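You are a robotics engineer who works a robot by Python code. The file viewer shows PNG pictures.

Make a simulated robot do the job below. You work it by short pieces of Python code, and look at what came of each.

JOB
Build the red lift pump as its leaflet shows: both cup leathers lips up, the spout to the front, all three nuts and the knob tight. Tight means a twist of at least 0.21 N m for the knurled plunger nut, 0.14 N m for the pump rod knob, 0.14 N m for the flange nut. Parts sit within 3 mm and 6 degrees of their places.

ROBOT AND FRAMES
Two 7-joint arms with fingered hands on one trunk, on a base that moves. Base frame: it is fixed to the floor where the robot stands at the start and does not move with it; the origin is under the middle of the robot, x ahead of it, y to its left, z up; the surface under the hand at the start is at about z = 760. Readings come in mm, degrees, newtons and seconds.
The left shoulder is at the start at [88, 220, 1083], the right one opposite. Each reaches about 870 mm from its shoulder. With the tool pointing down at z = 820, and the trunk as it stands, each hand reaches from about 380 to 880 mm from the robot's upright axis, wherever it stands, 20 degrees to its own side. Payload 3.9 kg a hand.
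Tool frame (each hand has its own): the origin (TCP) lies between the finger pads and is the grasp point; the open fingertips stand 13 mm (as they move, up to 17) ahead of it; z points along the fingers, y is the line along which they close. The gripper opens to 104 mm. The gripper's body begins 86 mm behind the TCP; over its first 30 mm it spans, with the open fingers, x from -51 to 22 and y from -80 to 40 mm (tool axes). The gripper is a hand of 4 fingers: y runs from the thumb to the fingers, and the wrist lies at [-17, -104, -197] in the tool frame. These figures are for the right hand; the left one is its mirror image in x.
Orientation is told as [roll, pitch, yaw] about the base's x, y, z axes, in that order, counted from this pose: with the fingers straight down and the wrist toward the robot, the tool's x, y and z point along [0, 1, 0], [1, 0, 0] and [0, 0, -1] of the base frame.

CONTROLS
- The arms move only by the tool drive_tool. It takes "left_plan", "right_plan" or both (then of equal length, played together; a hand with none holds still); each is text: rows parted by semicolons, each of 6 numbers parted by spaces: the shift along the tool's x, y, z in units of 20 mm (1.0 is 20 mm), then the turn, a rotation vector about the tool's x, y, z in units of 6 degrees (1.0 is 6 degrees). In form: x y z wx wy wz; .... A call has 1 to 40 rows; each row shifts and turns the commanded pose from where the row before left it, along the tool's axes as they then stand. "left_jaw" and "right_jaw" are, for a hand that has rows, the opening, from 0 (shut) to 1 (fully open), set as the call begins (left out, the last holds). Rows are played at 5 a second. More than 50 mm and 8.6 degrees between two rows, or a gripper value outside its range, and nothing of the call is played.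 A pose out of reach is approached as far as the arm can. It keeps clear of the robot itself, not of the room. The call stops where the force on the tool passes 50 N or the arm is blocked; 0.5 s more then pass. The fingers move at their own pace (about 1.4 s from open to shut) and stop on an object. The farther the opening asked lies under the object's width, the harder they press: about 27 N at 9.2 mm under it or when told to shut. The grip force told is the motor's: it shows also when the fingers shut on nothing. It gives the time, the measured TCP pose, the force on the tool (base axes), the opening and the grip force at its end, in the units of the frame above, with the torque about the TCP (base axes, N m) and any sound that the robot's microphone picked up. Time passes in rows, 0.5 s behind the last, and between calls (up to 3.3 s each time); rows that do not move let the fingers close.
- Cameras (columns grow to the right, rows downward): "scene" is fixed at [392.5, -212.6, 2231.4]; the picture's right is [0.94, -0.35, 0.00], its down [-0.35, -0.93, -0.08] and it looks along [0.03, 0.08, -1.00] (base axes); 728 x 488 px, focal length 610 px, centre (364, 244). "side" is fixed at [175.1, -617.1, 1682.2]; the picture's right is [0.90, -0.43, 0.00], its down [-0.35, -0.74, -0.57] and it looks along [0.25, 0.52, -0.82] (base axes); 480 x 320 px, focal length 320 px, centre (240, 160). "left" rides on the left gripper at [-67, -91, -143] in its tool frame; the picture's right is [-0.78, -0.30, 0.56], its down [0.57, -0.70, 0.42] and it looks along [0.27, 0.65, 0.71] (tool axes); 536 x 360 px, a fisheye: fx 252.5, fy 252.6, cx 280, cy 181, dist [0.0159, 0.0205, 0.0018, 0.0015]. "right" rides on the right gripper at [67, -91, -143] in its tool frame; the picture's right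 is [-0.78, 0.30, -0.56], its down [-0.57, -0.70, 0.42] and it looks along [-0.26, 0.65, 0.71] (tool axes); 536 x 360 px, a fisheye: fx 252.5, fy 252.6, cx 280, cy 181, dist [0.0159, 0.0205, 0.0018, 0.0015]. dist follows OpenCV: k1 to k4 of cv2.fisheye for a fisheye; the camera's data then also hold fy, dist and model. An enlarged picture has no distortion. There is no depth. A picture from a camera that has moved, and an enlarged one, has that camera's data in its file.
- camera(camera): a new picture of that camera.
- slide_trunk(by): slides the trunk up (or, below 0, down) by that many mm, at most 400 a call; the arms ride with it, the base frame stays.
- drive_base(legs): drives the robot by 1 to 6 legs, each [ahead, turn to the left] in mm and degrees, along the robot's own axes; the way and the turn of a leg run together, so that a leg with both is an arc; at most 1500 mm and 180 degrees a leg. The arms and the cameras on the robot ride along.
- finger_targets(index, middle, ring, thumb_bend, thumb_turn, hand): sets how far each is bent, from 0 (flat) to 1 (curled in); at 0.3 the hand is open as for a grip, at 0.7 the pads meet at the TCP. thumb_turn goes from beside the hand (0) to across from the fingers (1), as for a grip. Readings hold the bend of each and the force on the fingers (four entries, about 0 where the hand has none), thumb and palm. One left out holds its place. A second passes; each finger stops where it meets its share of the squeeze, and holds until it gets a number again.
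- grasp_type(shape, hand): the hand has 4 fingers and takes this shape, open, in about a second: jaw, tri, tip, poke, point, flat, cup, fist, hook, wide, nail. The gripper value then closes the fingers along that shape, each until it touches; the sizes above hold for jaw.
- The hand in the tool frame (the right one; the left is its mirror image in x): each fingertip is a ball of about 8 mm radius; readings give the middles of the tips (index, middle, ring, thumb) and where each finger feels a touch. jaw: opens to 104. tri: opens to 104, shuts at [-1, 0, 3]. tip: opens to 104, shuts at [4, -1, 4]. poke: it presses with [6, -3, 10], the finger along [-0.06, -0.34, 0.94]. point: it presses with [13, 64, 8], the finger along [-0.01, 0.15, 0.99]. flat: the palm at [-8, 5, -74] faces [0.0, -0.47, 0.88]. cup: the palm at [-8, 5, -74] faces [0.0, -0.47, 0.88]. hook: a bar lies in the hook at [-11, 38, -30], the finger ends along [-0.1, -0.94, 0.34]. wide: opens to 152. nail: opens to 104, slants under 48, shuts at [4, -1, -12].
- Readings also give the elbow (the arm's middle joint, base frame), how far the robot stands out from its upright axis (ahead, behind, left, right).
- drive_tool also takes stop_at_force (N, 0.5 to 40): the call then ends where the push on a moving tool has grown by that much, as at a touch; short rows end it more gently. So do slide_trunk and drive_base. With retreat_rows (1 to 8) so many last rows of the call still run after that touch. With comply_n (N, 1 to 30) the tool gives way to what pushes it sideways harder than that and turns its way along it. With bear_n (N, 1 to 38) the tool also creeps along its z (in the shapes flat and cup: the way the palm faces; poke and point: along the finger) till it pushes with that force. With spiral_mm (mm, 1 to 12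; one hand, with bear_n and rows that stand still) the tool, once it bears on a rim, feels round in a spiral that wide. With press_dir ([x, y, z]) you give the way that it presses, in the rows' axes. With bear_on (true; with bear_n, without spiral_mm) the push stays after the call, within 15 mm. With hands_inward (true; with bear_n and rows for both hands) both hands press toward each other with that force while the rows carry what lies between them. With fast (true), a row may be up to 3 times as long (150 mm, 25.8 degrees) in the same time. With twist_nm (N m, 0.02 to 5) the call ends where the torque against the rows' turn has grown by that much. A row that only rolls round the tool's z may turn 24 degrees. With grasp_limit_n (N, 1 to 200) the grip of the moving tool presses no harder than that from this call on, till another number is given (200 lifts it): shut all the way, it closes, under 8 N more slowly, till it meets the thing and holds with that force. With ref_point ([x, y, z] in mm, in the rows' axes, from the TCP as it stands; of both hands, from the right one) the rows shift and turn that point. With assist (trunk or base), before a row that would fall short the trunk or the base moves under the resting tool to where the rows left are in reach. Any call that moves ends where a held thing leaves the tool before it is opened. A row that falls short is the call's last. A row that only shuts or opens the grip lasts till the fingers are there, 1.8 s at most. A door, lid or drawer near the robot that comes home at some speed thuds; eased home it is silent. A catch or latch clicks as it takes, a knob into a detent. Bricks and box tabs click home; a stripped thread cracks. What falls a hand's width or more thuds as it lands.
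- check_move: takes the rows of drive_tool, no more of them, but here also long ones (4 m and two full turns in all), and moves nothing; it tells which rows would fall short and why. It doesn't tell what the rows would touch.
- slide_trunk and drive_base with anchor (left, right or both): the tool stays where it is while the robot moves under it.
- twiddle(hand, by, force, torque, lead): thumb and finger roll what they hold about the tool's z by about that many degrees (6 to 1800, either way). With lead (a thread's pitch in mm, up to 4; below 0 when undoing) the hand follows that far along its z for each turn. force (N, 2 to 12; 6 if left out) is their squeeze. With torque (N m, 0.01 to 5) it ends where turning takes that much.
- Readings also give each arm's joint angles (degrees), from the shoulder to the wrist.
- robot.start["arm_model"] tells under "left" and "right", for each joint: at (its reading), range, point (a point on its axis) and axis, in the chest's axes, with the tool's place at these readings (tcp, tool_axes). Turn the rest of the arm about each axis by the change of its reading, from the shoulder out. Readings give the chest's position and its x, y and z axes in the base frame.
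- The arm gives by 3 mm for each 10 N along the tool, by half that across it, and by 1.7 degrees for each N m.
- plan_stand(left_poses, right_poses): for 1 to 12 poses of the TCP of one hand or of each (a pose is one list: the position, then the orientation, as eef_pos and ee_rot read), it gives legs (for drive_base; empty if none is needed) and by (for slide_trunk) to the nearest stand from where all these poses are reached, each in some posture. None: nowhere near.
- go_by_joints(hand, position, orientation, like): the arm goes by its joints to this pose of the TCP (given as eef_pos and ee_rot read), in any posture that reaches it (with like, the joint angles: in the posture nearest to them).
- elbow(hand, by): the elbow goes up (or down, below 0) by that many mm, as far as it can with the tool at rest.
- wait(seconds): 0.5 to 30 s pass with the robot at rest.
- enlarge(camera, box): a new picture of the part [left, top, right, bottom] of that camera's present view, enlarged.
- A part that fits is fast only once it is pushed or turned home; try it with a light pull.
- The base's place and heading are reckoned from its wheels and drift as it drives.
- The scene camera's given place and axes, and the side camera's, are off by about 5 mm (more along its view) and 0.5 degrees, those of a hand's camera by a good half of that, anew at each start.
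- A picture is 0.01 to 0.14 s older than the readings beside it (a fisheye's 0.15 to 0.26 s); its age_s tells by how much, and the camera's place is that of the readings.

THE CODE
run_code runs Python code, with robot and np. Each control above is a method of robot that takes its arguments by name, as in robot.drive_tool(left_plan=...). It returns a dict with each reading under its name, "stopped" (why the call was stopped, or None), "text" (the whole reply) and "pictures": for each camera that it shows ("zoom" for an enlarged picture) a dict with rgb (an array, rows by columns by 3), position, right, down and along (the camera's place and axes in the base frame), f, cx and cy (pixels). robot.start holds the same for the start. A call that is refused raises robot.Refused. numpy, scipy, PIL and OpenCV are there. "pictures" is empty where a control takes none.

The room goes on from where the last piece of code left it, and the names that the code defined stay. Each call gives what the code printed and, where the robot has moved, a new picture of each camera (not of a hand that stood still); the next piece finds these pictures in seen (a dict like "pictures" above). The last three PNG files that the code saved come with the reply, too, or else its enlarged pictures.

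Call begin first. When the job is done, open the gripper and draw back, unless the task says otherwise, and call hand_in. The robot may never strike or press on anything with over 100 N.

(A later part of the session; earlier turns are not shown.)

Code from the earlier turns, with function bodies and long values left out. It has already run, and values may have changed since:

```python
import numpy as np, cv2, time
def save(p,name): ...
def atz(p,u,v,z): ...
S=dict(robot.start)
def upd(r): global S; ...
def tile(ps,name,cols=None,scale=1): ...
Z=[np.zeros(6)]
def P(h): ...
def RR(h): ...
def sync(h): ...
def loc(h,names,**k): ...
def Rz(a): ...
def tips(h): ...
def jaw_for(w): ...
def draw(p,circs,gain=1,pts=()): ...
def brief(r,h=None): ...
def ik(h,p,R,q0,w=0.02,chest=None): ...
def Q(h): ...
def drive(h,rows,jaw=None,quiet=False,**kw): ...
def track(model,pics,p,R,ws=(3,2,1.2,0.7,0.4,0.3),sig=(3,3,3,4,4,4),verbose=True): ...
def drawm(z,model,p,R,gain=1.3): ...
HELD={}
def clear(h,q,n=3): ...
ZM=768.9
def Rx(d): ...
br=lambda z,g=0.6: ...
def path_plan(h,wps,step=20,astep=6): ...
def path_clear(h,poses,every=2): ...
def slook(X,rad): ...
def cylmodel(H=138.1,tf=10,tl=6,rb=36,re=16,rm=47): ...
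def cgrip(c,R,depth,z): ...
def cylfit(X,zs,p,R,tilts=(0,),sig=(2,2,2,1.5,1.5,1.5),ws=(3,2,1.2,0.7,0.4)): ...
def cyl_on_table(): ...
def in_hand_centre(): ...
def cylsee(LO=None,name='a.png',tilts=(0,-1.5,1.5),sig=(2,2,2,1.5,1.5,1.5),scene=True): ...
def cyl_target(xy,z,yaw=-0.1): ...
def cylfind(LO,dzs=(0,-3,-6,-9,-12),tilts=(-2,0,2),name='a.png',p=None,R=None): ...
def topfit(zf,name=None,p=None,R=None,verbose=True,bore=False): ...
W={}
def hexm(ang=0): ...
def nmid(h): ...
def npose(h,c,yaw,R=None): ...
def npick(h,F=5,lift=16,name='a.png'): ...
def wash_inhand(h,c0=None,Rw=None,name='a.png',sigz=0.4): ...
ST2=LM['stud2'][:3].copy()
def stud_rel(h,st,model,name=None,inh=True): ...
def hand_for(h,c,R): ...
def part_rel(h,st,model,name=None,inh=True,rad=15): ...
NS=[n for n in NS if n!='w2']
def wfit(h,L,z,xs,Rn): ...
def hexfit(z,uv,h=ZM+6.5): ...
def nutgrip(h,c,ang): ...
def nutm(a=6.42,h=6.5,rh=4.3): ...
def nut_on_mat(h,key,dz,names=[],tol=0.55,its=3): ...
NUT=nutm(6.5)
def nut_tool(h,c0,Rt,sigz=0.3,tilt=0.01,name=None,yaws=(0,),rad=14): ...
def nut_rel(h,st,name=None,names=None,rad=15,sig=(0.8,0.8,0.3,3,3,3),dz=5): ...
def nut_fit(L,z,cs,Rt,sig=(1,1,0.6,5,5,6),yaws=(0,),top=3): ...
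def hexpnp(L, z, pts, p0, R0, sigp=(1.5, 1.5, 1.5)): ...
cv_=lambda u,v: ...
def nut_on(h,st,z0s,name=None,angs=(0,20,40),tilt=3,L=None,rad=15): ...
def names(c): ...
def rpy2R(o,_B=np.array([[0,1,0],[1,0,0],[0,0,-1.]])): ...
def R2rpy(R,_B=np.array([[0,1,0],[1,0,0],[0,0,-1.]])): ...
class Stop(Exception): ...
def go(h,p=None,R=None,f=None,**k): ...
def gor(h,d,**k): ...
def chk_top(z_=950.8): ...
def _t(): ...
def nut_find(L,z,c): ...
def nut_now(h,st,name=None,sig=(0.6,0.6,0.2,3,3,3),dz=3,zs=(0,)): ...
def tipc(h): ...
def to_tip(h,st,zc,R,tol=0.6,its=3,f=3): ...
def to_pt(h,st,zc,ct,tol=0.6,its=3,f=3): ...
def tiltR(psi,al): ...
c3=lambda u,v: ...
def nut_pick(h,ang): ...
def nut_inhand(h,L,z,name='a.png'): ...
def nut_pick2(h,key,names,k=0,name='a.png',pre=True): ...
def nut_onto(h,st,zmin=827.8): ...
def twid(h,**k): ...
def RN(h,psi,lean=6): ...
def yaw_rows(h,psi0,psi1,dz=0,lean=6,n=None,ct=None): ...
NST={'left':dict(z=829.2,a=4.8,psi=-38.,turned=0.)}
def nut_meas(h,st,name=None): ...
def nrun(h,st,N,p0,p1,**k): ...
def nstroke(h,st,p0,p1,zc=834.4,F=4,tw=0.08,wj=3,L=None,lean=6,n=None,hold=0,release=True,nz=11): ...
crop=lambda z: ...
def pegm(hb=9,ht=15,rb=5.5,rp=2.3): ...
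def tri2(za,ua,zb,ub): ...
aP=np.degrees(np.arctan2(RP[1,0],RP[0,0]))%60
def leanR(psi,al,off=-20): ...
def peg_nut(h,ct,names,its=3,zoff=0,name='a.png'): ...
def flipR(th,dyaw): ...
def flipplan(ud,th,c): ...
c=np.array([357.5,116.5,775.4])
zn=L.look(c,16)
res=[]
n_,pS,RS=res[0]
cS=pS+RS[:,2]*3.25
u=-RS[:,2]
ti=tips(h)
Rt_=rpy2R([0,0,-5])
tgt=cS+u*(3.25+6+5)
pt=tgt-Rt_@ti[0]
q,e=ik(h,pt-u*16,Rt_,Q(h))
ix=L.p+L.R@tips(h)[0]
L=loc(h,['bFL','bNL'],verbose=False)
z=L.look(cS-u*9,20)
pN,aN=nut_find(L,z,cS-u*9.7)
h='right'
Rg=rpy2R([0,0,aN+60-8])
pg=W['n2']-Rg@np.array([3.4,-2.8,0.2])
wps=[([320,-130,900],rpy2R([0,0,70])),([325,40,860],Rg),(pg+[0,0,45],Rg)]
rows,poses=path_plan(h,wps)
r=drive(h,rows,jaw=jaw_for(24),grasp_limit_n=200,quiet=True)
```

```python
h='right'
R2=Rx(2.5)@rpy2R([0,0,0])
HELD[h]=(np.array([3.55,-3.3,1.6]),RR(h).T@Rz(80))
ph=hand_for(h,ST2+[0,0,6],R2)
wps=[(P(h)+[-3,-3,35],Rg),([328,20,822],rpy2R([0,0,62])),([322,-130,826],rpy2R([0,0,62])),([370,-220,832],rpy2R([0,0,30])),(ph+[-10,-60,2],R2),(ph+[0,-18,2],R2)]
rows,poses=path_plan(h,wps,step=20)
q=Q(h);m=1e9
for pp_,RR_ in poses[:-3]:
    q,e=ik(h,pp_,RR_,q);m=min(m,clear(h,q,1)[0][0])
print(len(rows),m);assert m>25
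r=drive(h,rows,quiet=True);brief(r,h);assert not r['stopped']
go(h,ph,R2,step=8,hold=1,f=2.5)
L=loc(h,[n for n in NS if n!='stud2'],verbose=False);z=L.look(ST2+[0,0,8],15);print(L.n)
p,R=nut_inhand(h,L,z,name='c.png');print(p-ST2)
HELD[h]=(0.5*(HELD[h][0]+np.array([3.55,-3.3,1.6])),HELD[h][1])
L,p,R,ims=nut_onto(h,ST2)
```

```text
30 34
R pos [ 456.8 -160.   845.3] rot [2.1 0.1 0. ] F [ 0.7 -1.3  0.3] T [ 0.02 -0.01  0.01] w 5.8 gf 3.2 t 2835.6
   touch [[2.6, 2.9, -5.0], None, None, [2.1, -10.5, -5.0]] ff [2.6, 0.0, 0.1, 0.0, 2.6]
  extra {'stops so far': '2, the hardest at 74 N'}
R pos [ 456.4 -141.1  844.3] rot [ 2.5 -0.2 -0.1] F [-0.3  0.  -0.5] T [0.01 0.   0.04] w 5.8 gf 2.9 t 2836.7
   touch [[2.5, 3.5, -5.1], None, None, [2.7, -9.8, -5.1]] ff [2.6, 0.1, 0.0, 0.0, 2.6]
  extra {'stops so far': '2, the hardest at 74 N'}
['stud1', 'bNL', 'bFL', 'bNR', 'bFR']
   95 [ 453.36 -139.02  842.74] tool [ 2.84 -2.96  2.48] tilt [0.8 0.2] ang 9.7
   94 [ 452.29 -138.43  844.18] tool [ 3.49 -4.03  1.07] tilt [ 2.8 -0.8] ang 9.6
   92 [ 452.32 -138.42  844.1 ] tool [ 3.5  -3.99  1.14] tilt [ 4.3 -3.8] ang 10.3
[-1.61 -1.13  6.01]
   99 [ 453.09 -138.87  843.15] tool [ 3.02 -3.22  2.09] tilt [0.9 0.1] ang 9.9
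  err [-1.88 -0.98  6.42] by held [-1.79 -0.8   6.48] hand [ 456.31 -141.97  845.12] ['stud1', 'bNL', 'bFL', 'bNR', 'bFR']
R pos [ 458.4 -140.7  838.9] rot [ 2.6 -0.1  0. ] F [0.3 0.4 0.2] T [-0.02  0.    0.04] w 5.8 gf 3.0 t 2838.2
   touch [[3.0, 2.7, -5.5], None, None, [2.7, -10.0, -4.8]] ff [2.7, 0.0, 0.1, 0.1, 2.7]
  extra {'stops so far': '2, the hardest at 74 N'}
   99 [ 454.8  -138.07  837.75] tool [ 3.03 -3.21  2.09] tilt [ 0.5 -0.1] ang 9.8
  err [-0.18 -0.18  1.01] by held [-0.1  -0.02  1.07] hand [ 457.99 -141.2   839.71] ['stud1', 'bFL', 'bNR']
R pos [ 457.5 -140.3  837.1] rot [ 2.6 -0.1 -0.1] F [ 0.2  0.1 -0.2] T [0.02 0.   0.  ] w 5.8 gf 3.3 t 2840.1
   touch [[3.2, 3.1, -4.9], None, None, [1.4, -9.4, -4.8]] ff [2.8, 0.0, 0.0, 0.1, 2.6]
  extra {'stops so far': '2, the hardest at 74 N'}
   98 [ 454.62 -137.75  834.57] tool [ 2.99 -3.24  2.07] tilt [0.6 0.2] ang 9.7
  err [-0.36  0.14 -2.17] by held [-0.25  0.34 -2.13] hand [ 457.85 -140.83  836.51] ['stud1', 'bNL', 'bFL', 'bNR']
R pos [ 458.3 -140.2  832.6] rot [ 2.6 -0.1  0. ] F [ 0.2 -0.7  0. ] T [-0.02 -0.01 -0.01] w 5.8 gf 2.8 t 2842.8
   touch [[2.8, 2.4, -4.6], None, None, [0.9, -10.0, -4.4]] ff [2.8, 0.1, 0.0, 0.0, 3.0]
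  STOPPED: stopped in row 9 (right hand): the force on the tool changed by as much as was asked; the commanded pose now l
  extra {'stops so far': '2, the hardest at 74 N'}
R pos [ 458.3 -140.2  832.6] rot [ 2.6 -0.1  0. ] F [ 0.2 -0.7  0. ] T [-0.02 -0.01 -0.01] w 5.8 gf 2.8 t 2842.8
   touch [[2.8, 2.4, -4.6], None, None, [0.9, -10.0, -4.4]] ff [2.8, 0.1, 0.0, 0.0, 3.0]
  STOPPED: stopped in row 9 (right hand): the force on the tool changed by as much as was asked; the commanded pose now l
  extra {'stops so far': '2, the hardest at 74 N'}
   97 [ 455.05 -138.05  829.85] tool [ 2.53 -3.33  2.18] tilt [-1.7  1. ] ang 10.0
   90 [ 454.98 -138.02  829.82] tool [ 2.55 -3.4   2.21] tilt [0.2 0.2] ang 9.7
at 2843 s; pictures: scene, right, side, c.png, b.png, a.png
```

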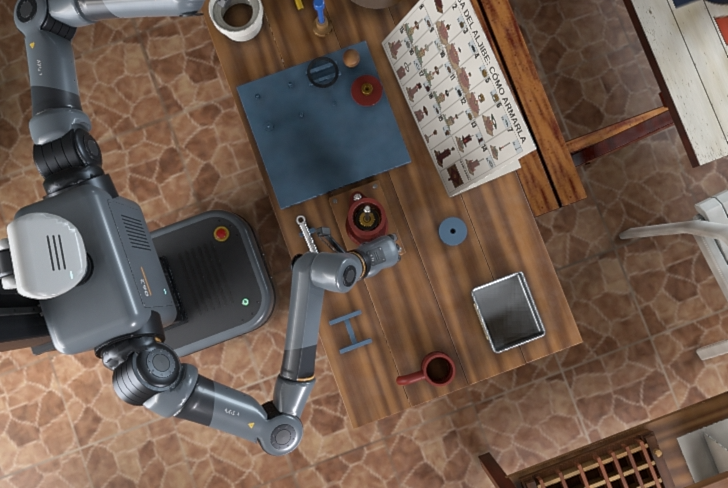

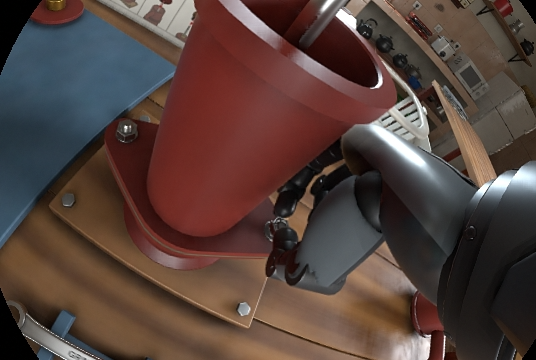

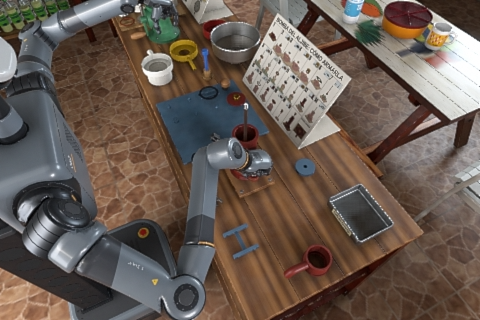

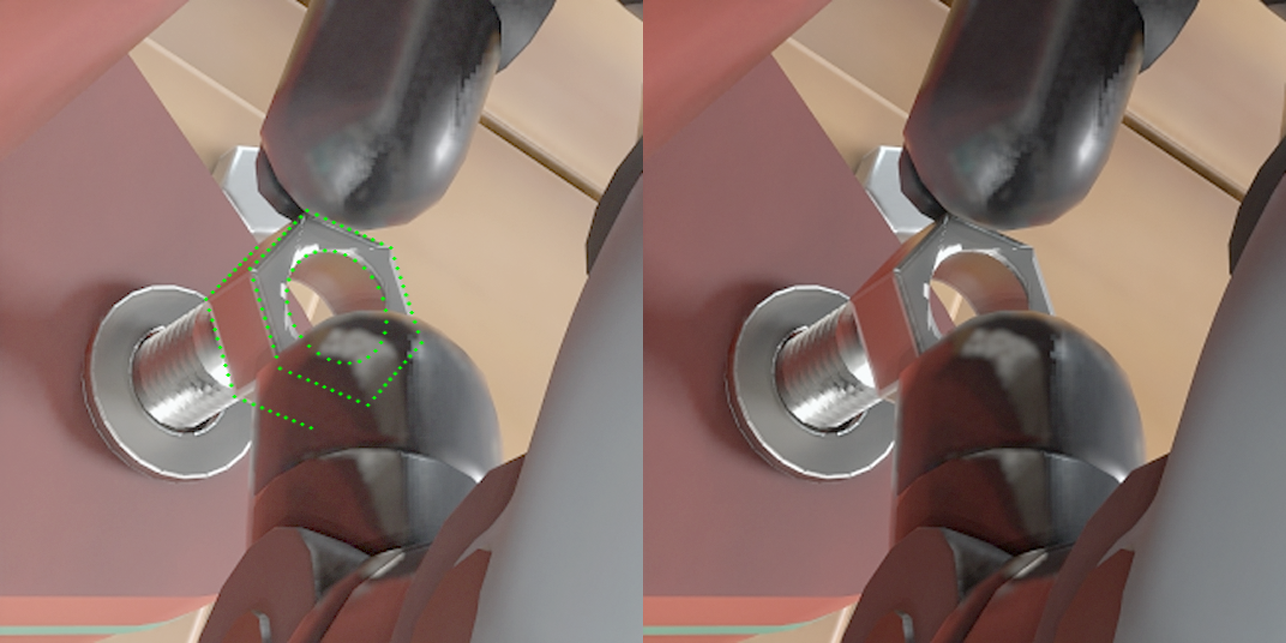

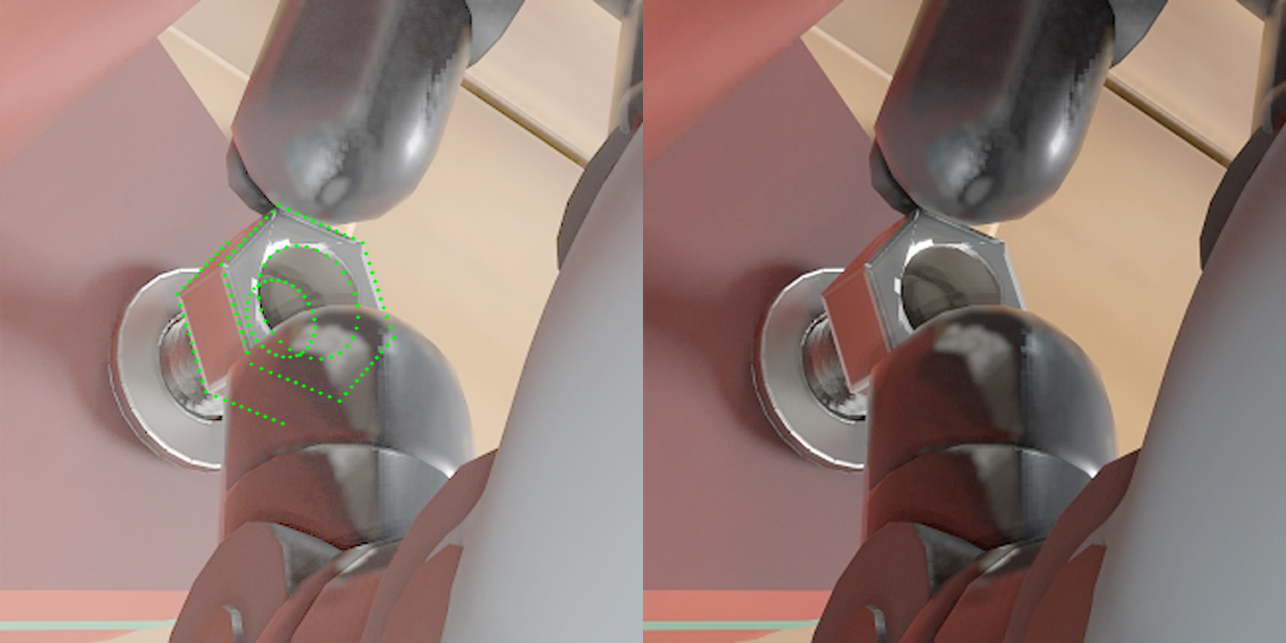

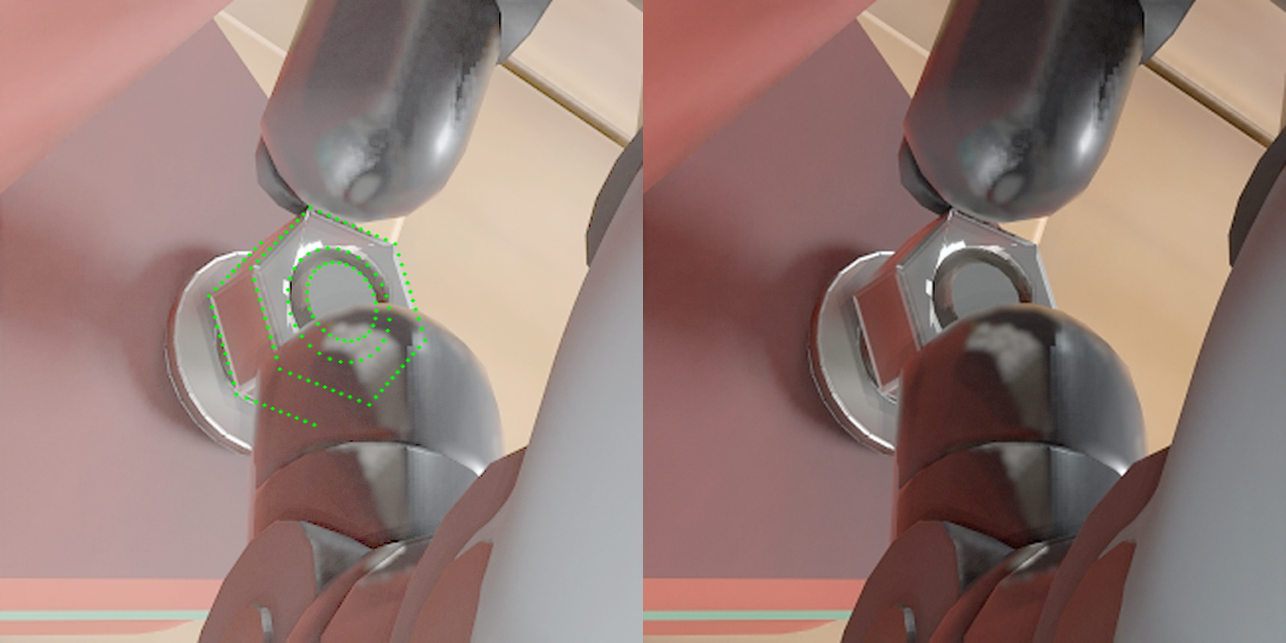

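```python
h='right'
ct=np.array([2.55,-3.35,2.2])
r=drive(h,yaw_rows(h,0,-18,lean=2.6,n=6,ct=ct),quiet=True,stop_at_force=4);brief(r,h)
r=drive(h,Z*5,jaw=jaw_for(24),grasp_limit_n=200,quiet=True)
gor(h,[0,-2,20],step=8,f=3)
go(h,[458,-180,876],RN(h,0),step=12,f=5)
L,p,R,ims=nut_on(h,ST2,(828.6,829.6),'a.png',angs=(0,15,30,45),tilt=0.3)
assert S['right_eef_pos'][2]>865 and S['right_eef_pos'][1]<-170
r=robot.grasp_type(shape='tip',hand=h);upd(r)
r=drive(h,Z*6,jaw=jaw_for(22),quiet=True)
go(h,np.r_[ST2[:2],852]-RN(h,0)@tipc(h),RN(h,0),step=8,hold=1,f=3)
go(h,np.r_[ST2[:2],837.5]-RN(h,0)@tipc(h),RN(h,0),step=5,hold=1,f=3)
NST['right']=dict(z=p[2],a=np.degrees(np.arctan2(R[1,0],R[0,0]))%60,psi=0.)
r=drive(h,yaw_rows(h,0,36,n=12)+Z,stop_at_force=2.5,quiet=True);brief(r,h);assert not r['stopped'];print(Q(h))
r=drive(h,yaw_rows(h,36,-10,n=9),stop_at_force=2.5,quiet=True);brief(r,h);assert not r['stopped']
r=drive(h,yaw_rows(h,-10,-27,n=8)+Z,stop_at_force=2.5,quiet=True);brief(r,h);assert not r['stopped'];print(Q(h))
NST[h]['psi']=-27.
```

```text
R pos [ 459.  -140.5  832.5] rot [  2.7   1.2 -18.2] F [-1.   0.2 -0.7] T [ 0.03 -0.02 -0.02] w 5.6 gf 2.9 t 2844.9
   touch [[2.4, 3.6, -5.7], None, None, [4.3, -11.4, -4.1]] ff [2.4, 0.0, 0.0, 0.0, 3.3]
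  extra {'stops so far': '2, the hardest at 74 N'}
R pos [ 458.  -143.   852.2] rot [  2.7   1.2 -18.2] F [-0.2 -0.1  0.4] T [-0.01  0.    0.01] w 24.3 gf 0.0 t 2848.1
  extra {'stops so far': '2, the hardest at 74 N'}
R pos [ 456.9 -181.3  877. ] rot [5.8 0.  0.2] F [1.2 0.4 0.3] T [ 0.02 -0.01  0.01] w 24.3 gf 0.0 t 2850.3
  extra {'stops so far': '2, the hardest at 74 N'}
   120 [ 454.98 -137.92  829.74] tool [38.9  -2.03 50.68] tilt [-0.3 -0. ] ang 52.9
   120 [ 454.95 -137.91  829.81] tool [38.91 -2.06 50.61] tilt [-0.4 -0. ] ang 52.9
R pos [ 455.9 -139.9  853.5] rot [5.8 0.1 0.1] F [-0.2 -0.6 -0.3] T [ 0.02  0.01 -0.02] w 22.4 gf 0.0 t 2856.8
  extra {'stops so far': '2, the hardest at 74 N'}
R pos [ 454.4 -142.1  840.9] rot [ 6.3 -0.1  0.1] F [ 0.4  0.3 -0.1] T [ 0.    0.01 -0.03] w 22.4 gf 0.0 t 2857.8
  extra {'stops so far': '2, the hardest at 74 N'}
R pos [ 457.6 -141.5  841.2] rot [ 4.6 -3.8 35.9] F [ 0.1 -0.4 -0.5] T [-0.05 -0.01 -0.03] w 22.5 gf 0.1 t 2860.6
  extra {'stops so far': '2, the hardest at 74 N'}
[ 34.9  59.8 -35.6 117.1  62.2 -60.   19.3]
R pos [ 454.5 -142.1  841. ] rot [  5.9   0.9 -10.4] F [ 0.9  0.3 -0.5] T [ 0.01 -0.02  0.02] w 22.5 gf 0.1 t 2862.9
  extra {'stops so far': '2, the hardest at 74 N'}
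R pos [ 453.6 -141.   840.3] rot [  5.2   3.1 -26.6] F [0.8 0.4 0. ] T [-0.02 -0.02  0.  ] w 22.5 gf 0.1 t 2864.9
  extra {'stops so far': '2, the hardest at 74 N'}
[ 39.6  45.  -43.5 117.6  28.1 -98.9  85.7]
at 2865 s; pictures: scene, right, side, a.png
```

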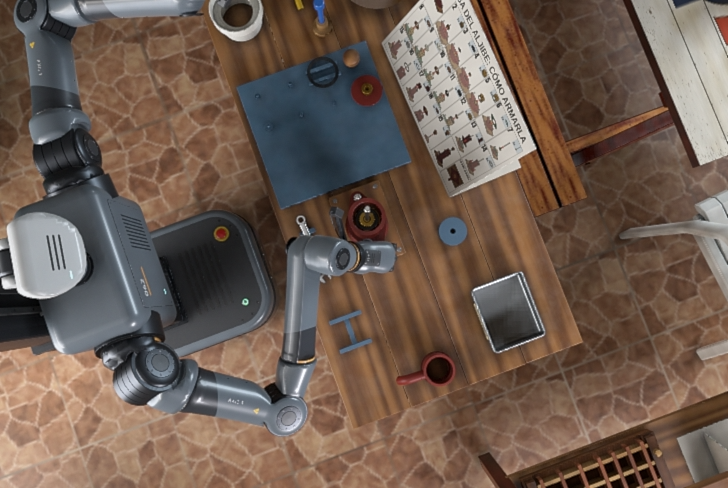

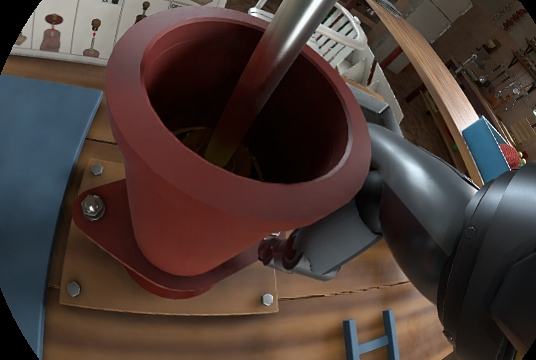

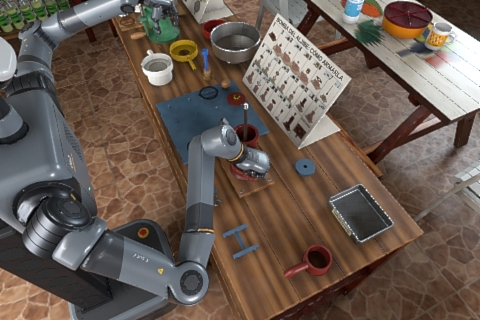

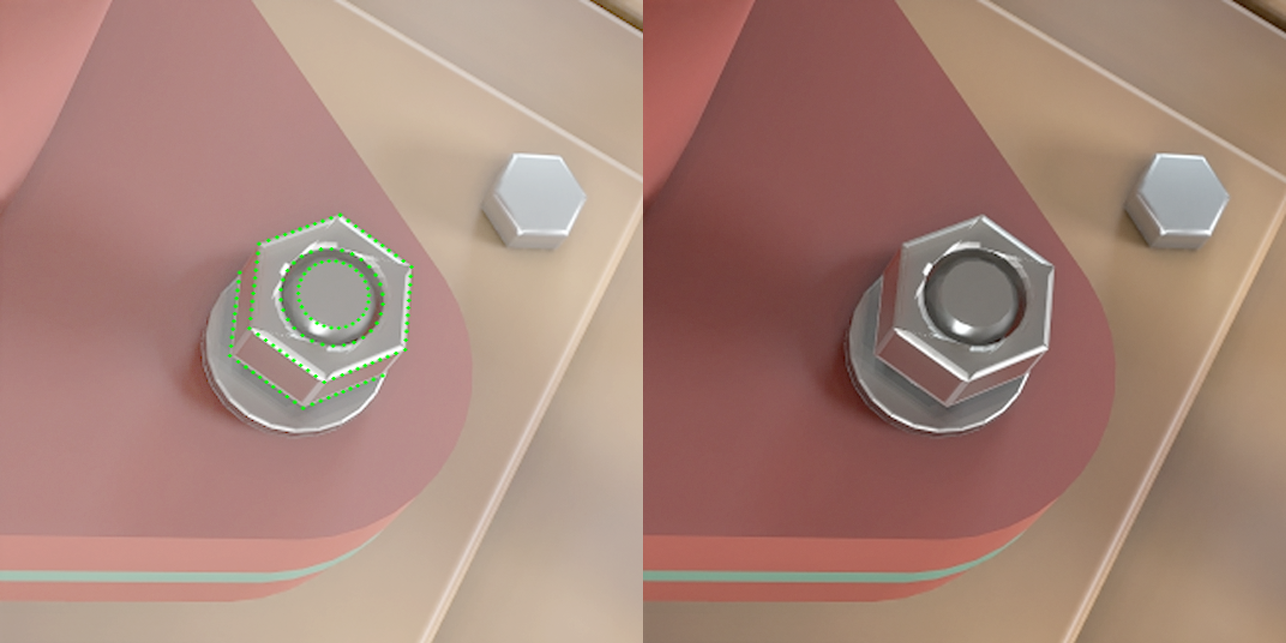

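```python
h='right'
def rcycle(h,st,p0,p1,zc=834.5,F=4,tw=0.08,wj=3,lean=6,name='a.png',hold=0):
    s=NST[h]
    r=drive(h,yaw_rows(h,s['psi'],p0,lean=lean)+Z,quiet=True,stop_at_force=5);s['psi']=p0
    if r['stopped']: raise Stop('back: '+r['stopped'])
    L,im=nut_meas(h,st,name);e=np.r_[st[:2],zc]-(L.p+L.R@tipc(h));d=np.clip(e*0.7,-1.5,1.5)
    rows=[np.r_[RR(h).T@d/20,0,0,0]]+Z*10
    r=drive(h,rows,jaw=jaw_for(wj),grasp_limit_n=F,quiet=True);w0=r[h+'_gripper_width'];F0=r[h+'_mean force']
    up=0.8 if F0[2]>4 else 0
    r=drive(h,yaw_rows(h,p0,p1,dz=up,lean=lean,n=9)+Z*hold,quiet=True,twist_nm=tw);st_=r['stopped']
    y=R2rpy(Rx(lean if h=='left' else -lean)@RR(h))[2];s['psi']=y
    print('z %.2f a %.1f n %d'%(s['z'],s['a'],s['n']),'e',np.round(e,1),'w',w0,'->',r[h+'_gripper_width'],'F',F0,r[h+'_contact_force'],'T',r[h+'_torque'][2],'STOP '+st_[:60] if st_ else '')
    for l in r['text'].split('\n'):
        if 'crack' in l or 'sound' in l or 'click' in l: print('   !!',l)
    drive(h,Z*3,jaw=jaw_for(22),grasp_limit_n=200,quiet=True)
    return st_
for i in range(12):
    if rcycle(h,ST2,35,-25): break
```

```text
z 829.24 a 53.1 n 112 e [-0.  -0.7 -3.5] w 4.6 -> 6.8 F [0.2, 0.51, 0.78] [0.5, -0.1, 1.6] T 0.03 
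z 828.98 a 57.3 n 112 e [-0.3 -0.1 -2.1] w 8.2 -> 8.5 F [-0.5, -0.11, 1.32] [1.4, -0.2, 1.1] T 0.02 
z 828.94 a 57.3 n 110 e [ 0.7 -0.  -1.5] w 6.5 -> 4.4 F [-0.97, -0.49, 3.18] [0.7, 1.6, 4.7] T -0.01 
z 828.75 a 57.5 n 111 e [-0.1 -0.5  0. ] w 3.9 -> 0.9 F [-1.56, -0.61, 5.46] [1.5, 1.0, 3.0] T 0.0 
z 829.04 a 53.8 n 103 e [ 0.4 -0.9 -1.2] w 6.4 -> 5.9 F [0.09, 0.96, 2.29] [0.1, 0.2, 1.7] T 0.04 
z 828.16 a 54.5 n 105 e [-0.9  0.8 -0.1] w 4.5 -> 3.5 F [0.36, 1.36, 2.51] [3.1, 1.8, 1.1] T 0.0 
z 827.95 a 56.8 n 101 e [ 0.7 -1.2  0.4] w 6.8 -> 5.2 F [-0.26, 0.56, 2.62] [2.9, 0.3, 0.7] T 0.0 
z 827.80 a 54.6 n 102 e [-0.3 -0.5  0.1] w 7.3 -> 7.3 F [-0.32, 0.69, 3.77] [1.6, 0.1, 1.4] T 0.0 
z 827.80 a 53.9 n 96 e [-0.2  0.1  0.1] w 3.8 -> 1.9 F [-0.97, -0.28, 4.08] [1.0, 1.6, 6.0] T -0.02 
z 827.32 a 52.9 n 92 e [ 0.5 -0.9 -1.6] w 2.0 -> 0.0 F [0.05, 0.67, 1.69] [1.9, -0.1, 1.3] T -0.05 
z 827.17 a 51.7 n 104 e [1.4 0.4 0.7] w 4.9 -> 3.1 F [-0.58, 0.09, 2.7] [-0.7, 4.1, 15.0] T 0.0 
z 826.79 a 54.0 n 97 e [ 0.5 -0.8  0.5] w 8.4 -> 6.7 F [-0.38, -0.12, 0.79] [0.5, 1.0, -1.2] T 0.03
at 2981 s; pictures: scene, side, a.png
```

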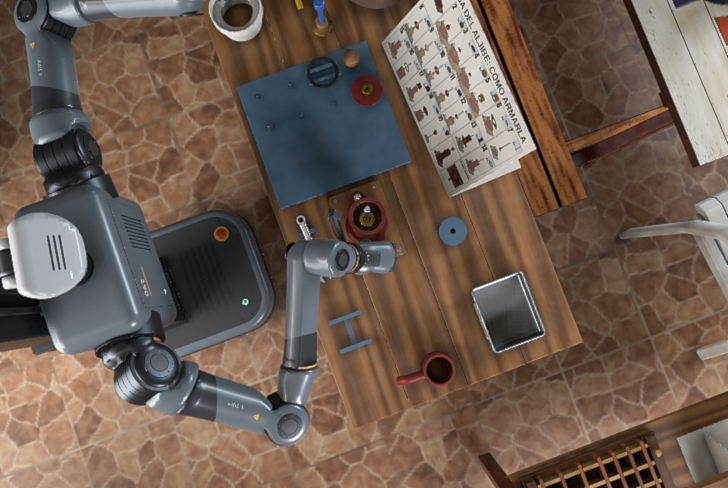

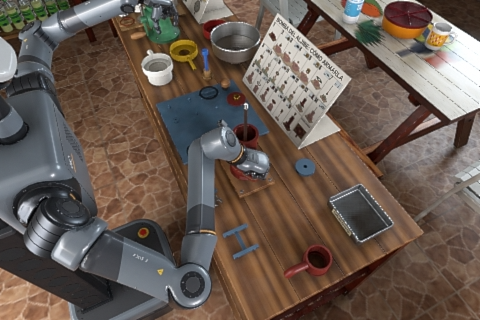

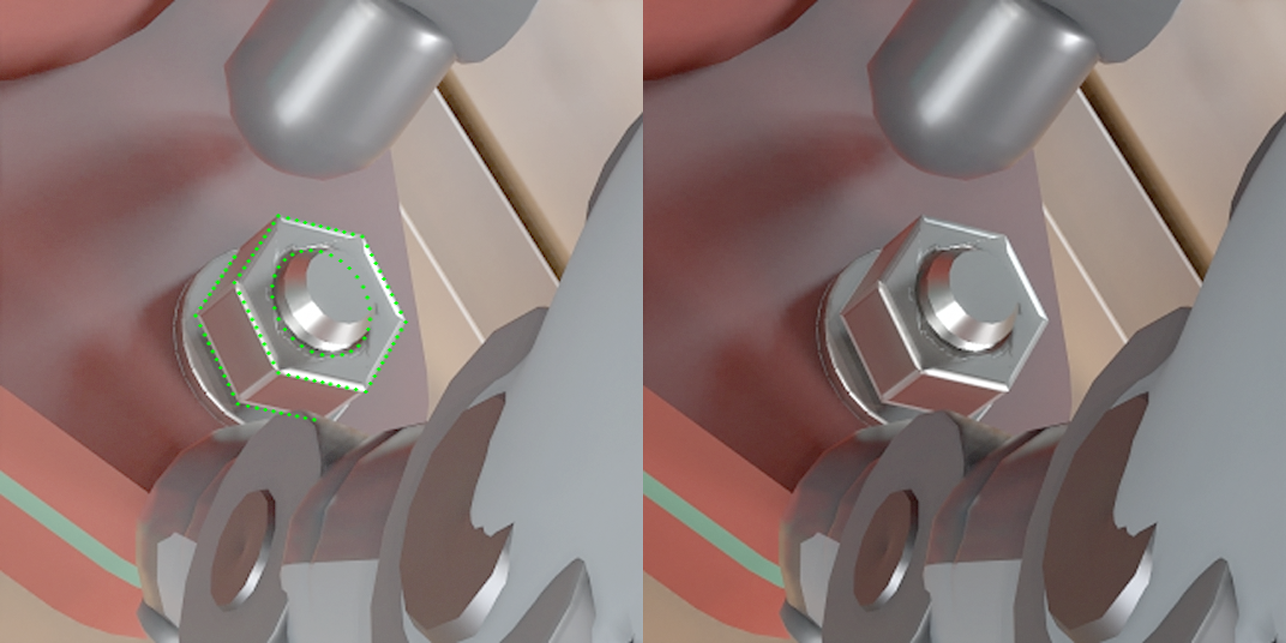

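```python
h='right'
for i in range(10):
    if rcycle(h,ST2,35,-25 if i<6 else -10,zc=834.9): break
```

```text
z 827.19 a 56.8 n 95 e [ 0.   0.4 -0.1] w 9.1 -> 6.5 F [0.09, 0.3, 1.87] [1.1, 1.2, 1.1] T 0.0 
z 826.58 a 8.9 n 93 e [-0.2 -1.  -0.8] w 5.1 -> 2.4 F [-0.75, -0.19, 3.02] [0.4, 0.3, 1.4] T 0.03 
z 826.29 a 55.5 n 101 e [ 0.3 -0.9  0.1] w 6.8 -> 4.9 F [0.71, 0.59, 2.58] [2.8, 1.3, 5.0] T -0.01 
z 825.74 a 18.3 n 93 e [ 0.  -1.1 -0.9] w 9.7 -> 8.7 F [-0.56, 0.78, 0.37] [2.3, 0.9, 1.8] T -0.06 
z 826.43 a 54.1 n 87 e [ 0.3 -0.7  0.2] w 6.6 -> 6.6 F [0.62, 1.08, 1.99] [3.7, 1.3, 6.6] T -0.01 
z 826.30 a 6.6 n 87 e [0.1 0.7 1.1] w 5.8 -> 5.8 F [0.27, 0.69, 2.24] [1.7, 1.2, 4.1] T -0.04 
z 826.16 a 59.2 n 94 e [ 0.6 -0.1  0.1] w 6.4 -> 6.3 F [0.51, 0.92, 3.26] [2.5, 0.8, 3.6] T -0.02 
z 825.63 a 12.7 n 86 e [ 0.2 -1.2 -0.5] w 5.0 -> 4.2 F [-0.56, -0.53, 2.22] [0.8, -0.1, 5.0] T 0.01 
z 825.78 a 1.5 n 91 e [ 0.1 -0.2 -0.4] w 6.9 -> 7.4 F [-0.05, -0.11, 0.99] [1.0, 0.7, 4.0] T 0.02 
z 825.84 a 54.5 n 98 e [-0.5 -1.   0.2] w 6.8 -> 6.8 F [-0.04, 0.47, 1.93] [0.5, 1.1, 3.9] T 0.01
at 3077 s; pictures: scene, right, side, a.png
```

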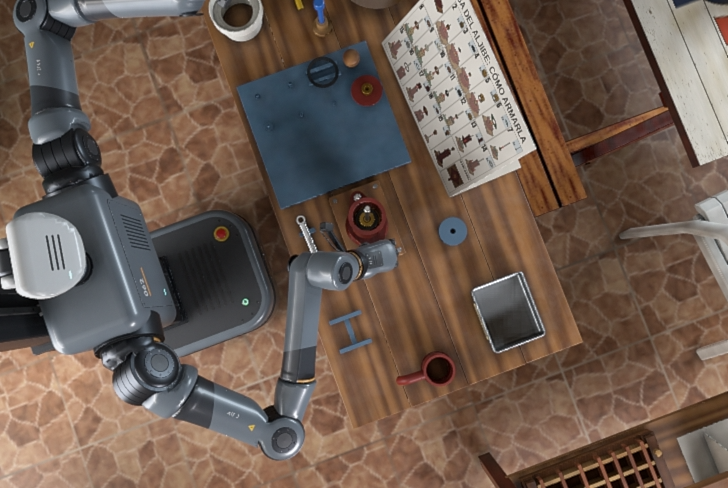

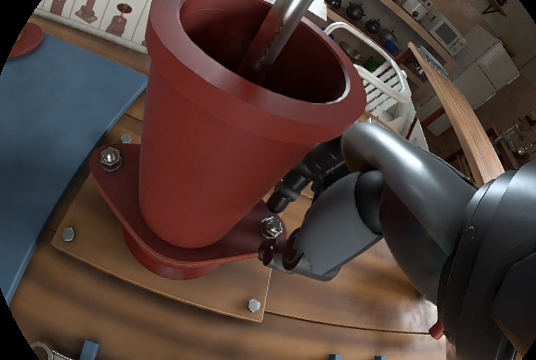

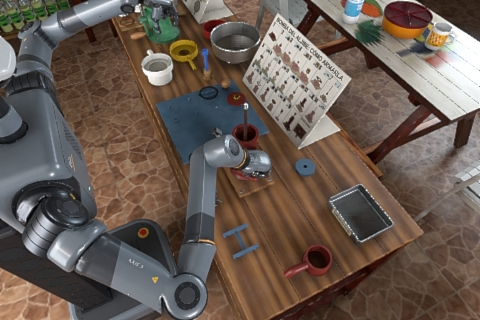

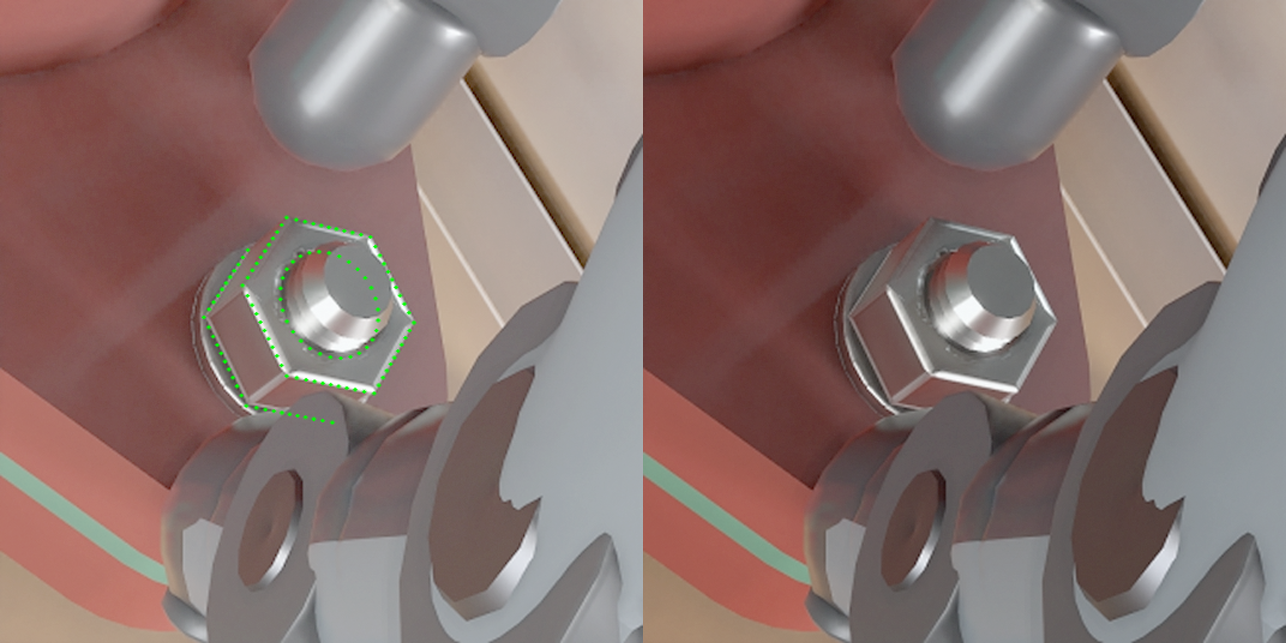

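```python
h='right'
for i in range(7):
    if rcycle(h,ST2,35,-25,zc=834.2,F=3.5): break
```

```text
z 825.68 a 45.3 n 101 e [-0.5  0.2 -1. ] w 3.0 -> 1.9 F [1.15, 1.19, 6.04] [1.1, 1.0, 5.2] T 0.03 
z 825.67 a 50.1 n 97 e [ 0.4  0.  -1.3] w 7.2 -> 6.8 F [-0.18, 0.36, 2.46] [1.7, 1.1, 3.3] T -0.03 
z 825.75 a 32.9 n 95 e [-0.6 -0.2 -0.8] w 6.6 -> 6.6 F [-0.99, 1.2, 4.22] [2.2, 0.4, 3.5] T 0.0 
z 825.42 a 44.3 n 101 e [-0.1  0.3 -1.1] w 6.8 -> 6.4 F [1.03, 0.73, 4.91] [3.5, 1.9, 3.4] T -0.02 
z 825.34 a 53.5 n 87 e [ 0.6 -0.9 -1. ] w 6.9 -> 6.2 F [-0.43, -0.27, 1.39] [2.0, 0.8, 5.7] T -0.04 
z 825.34 a 39.1 n 90 e [ 0.9 -0.1 -0. ] w 3.2 -> 2.8 F [-0.04, 0.93, 5.0] [2.6, 1.0, 5.3] T -0.02 
z 824.96 a 1.0 n 89 e [ 0.9 -0.2 -1.2] w 6.3 -> 6.7 F [-0.49, 0.1, 2.88] [2.6, 2.1, 3.8] T 0.0
at 3145 s; pictures: scene, right, side, a.png
```

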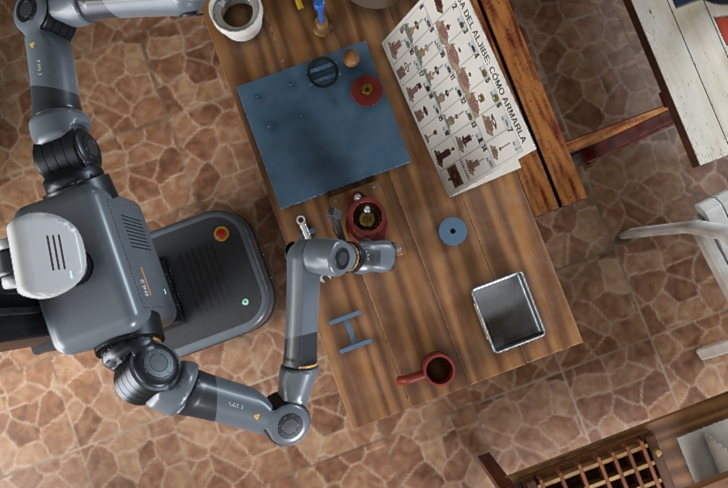

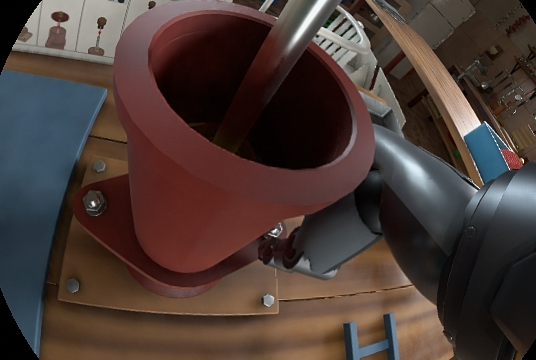

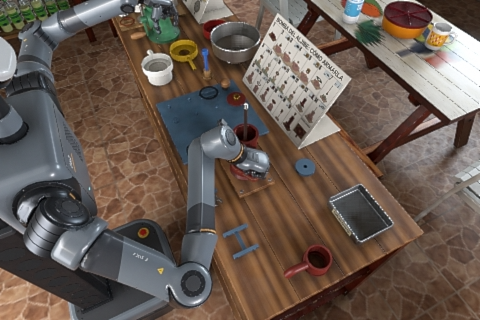

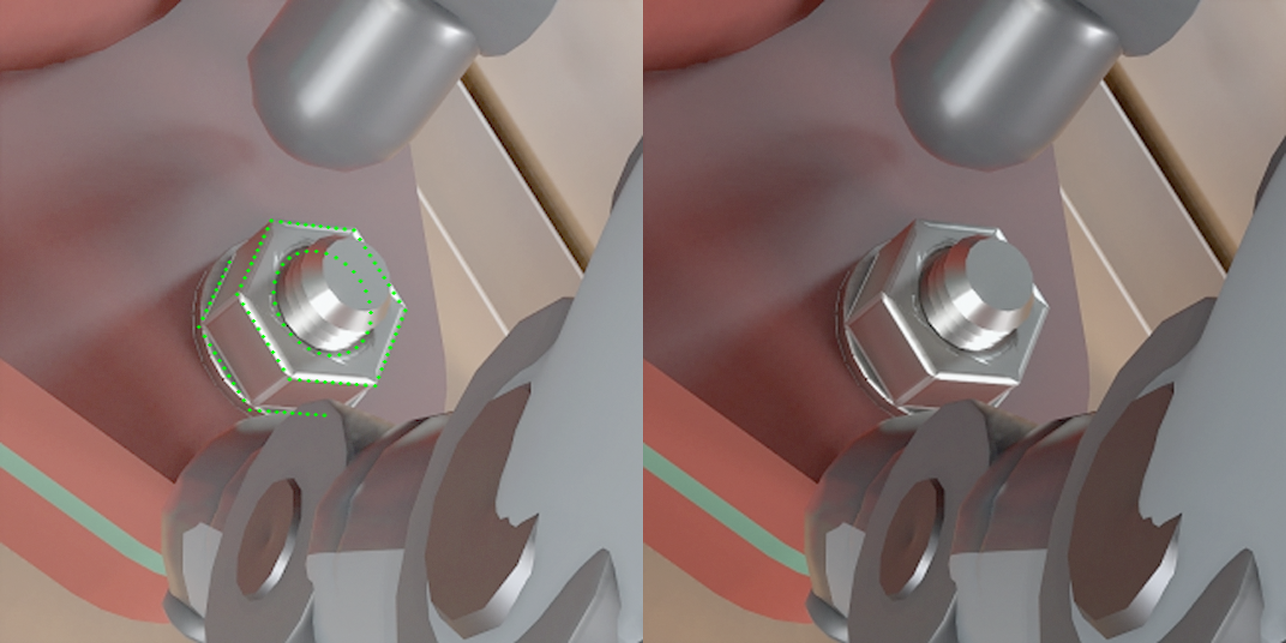

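```python
h='right'
for i in range(2):
    if rcycle(h,ST2,35,0,zc=834.3,F=3.5): break
r=drive(h,yaw_rows(h,NST[h]['psi'],20)+Z,quiet=True,stop_at_force=5);NST[h]['psi']=20.
L,im=nut_meas(h,ST2,'a.png');print(NST)
gor(h,[0,-2,20],step=8,f=3)
go(h,[440,-200,880],rpy2R([0,0,30]),step=12,f=5)
zs=slook([320,-85,785],100);save(draw(br(zs,0.7),[],1),'b.png')
```

```text
z 825.13 a 46.2 n 92 e [ 0.7 -0.4 -0.3] w 6.5 -> 7.3 F [-0.61, -0.23, 3.1] [1.5, 0.4, 3.7] T 0.01 
z 825.05 a 49.6 n 89 e [-0.1 -0.   0.5] w 5.2 -> 4.5 F [-0.46, 0.25, 3.03] [0.2, 1.7, 5.0] T 0.03 
{'left': {'z': np.float64(824.9368216620245), 'a': np.float64(58.636613528787365), 'psi': np.float64(-10.100273926197096), 'turned': 0.0, 'n': 103}, 'right': {'z': np.float64(825.1562698888417), 'a': np.float64(43.31732597236281), 'psi': 20.0, 'n': 95}}
R pos [ 456.3 -143.7  858.1] rot [ 5.1 -2.1 20.1] F [0.4 0.  0.6] T [-0.01 -0.03 -0.02] w 21.7 gf 0.0 t 3167.3
  extra {'stops so far': '2, the hardest at 74 N'}
R pos [ 440.8 -200.   878.7] rot [ 0.6  0.1 29.8] F [-0.5 -0.4  0.1] T [0.01 0.   0.03] w 21.7 gf 0.1 t 3170.2
  extra {'stops so far': '2, the hardest at 74 N'}
at 3171 s; pictures: scene, right, side, a.png, b.png
```

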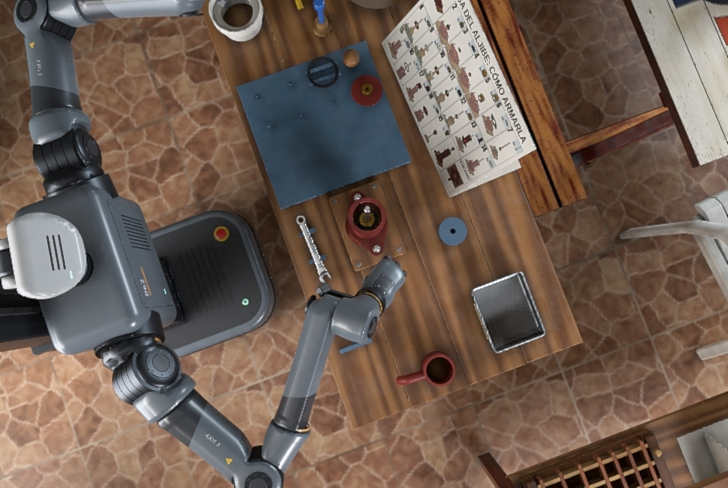

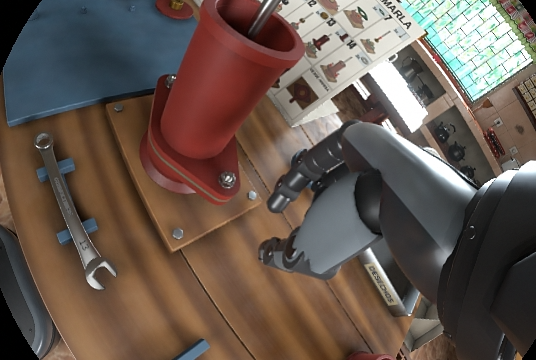

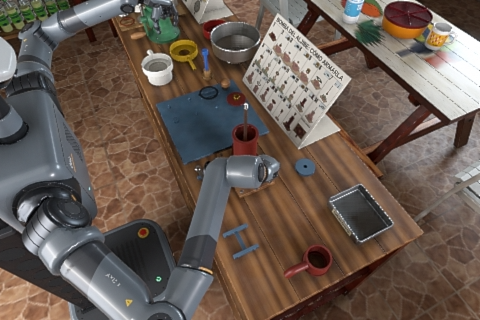

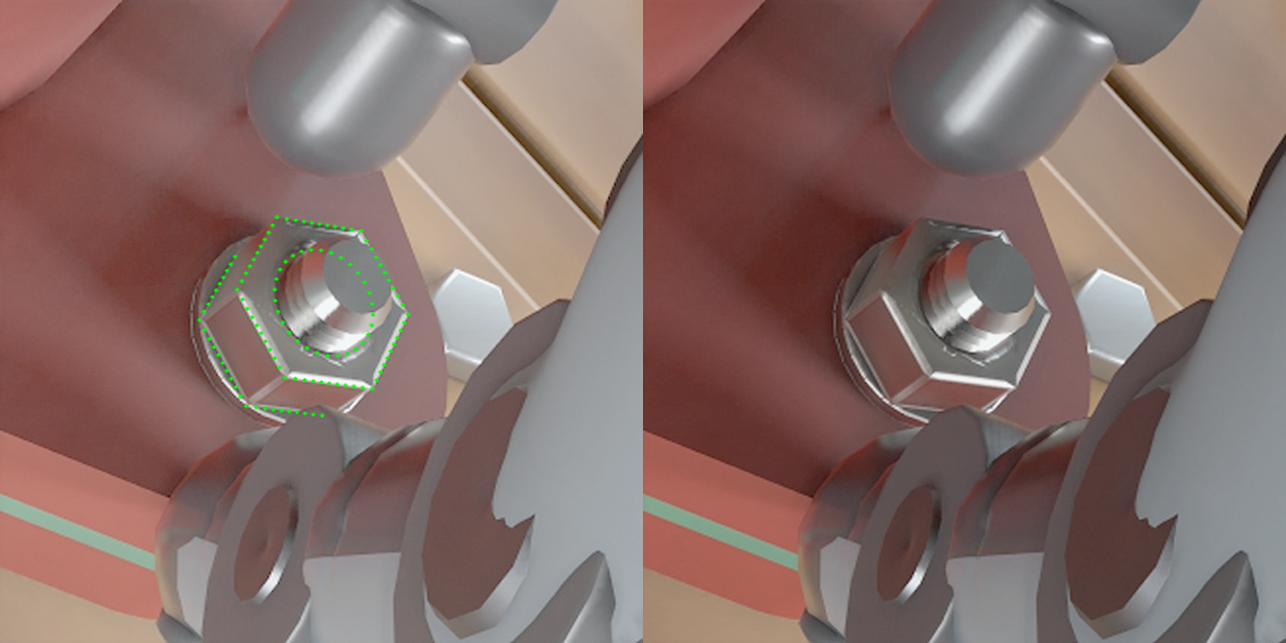

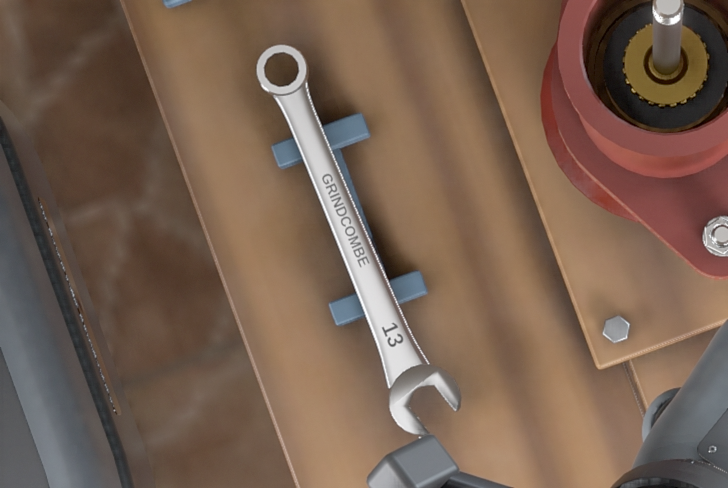

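```python
h='right'
L=loc(h,[n for n in NS],verbose=True)
cr=atz(zs,282,70,785);co=atz(zs,428,402,785);print(cr,co)
z1=L.look(cr,25);z2=L.look(co,25);z3=L.look(0.5*(cr+co),60)
s1=slook(cr,18);s2=slook(co,18)
tile([draw(br(z,0.6),[],1) for z in(z1,z2,z3)],'a.png',3,0.95)
tile([draw(br(z,0.8),[],1) for z in(s1,s2)],'b.png',2,1)
```

```text
loc right [ 440.38 -199.73  879.8 ] [ 0.53  0.15 29.8 ] corr [ 0.26 -1.42  1.18] {'stud1': (0.08, 0.8), 'stud2': (0.05, 0.8), 'bNL': (0.08, 0.7), 'bNR': (0.1, 0.8), 'bFR': (0.12, 0.7)}
[311.35  -8.47 785.  ] [ 320.78 -157.44  785.  ]
at 3171 s; pictures: a.png, b.png
```

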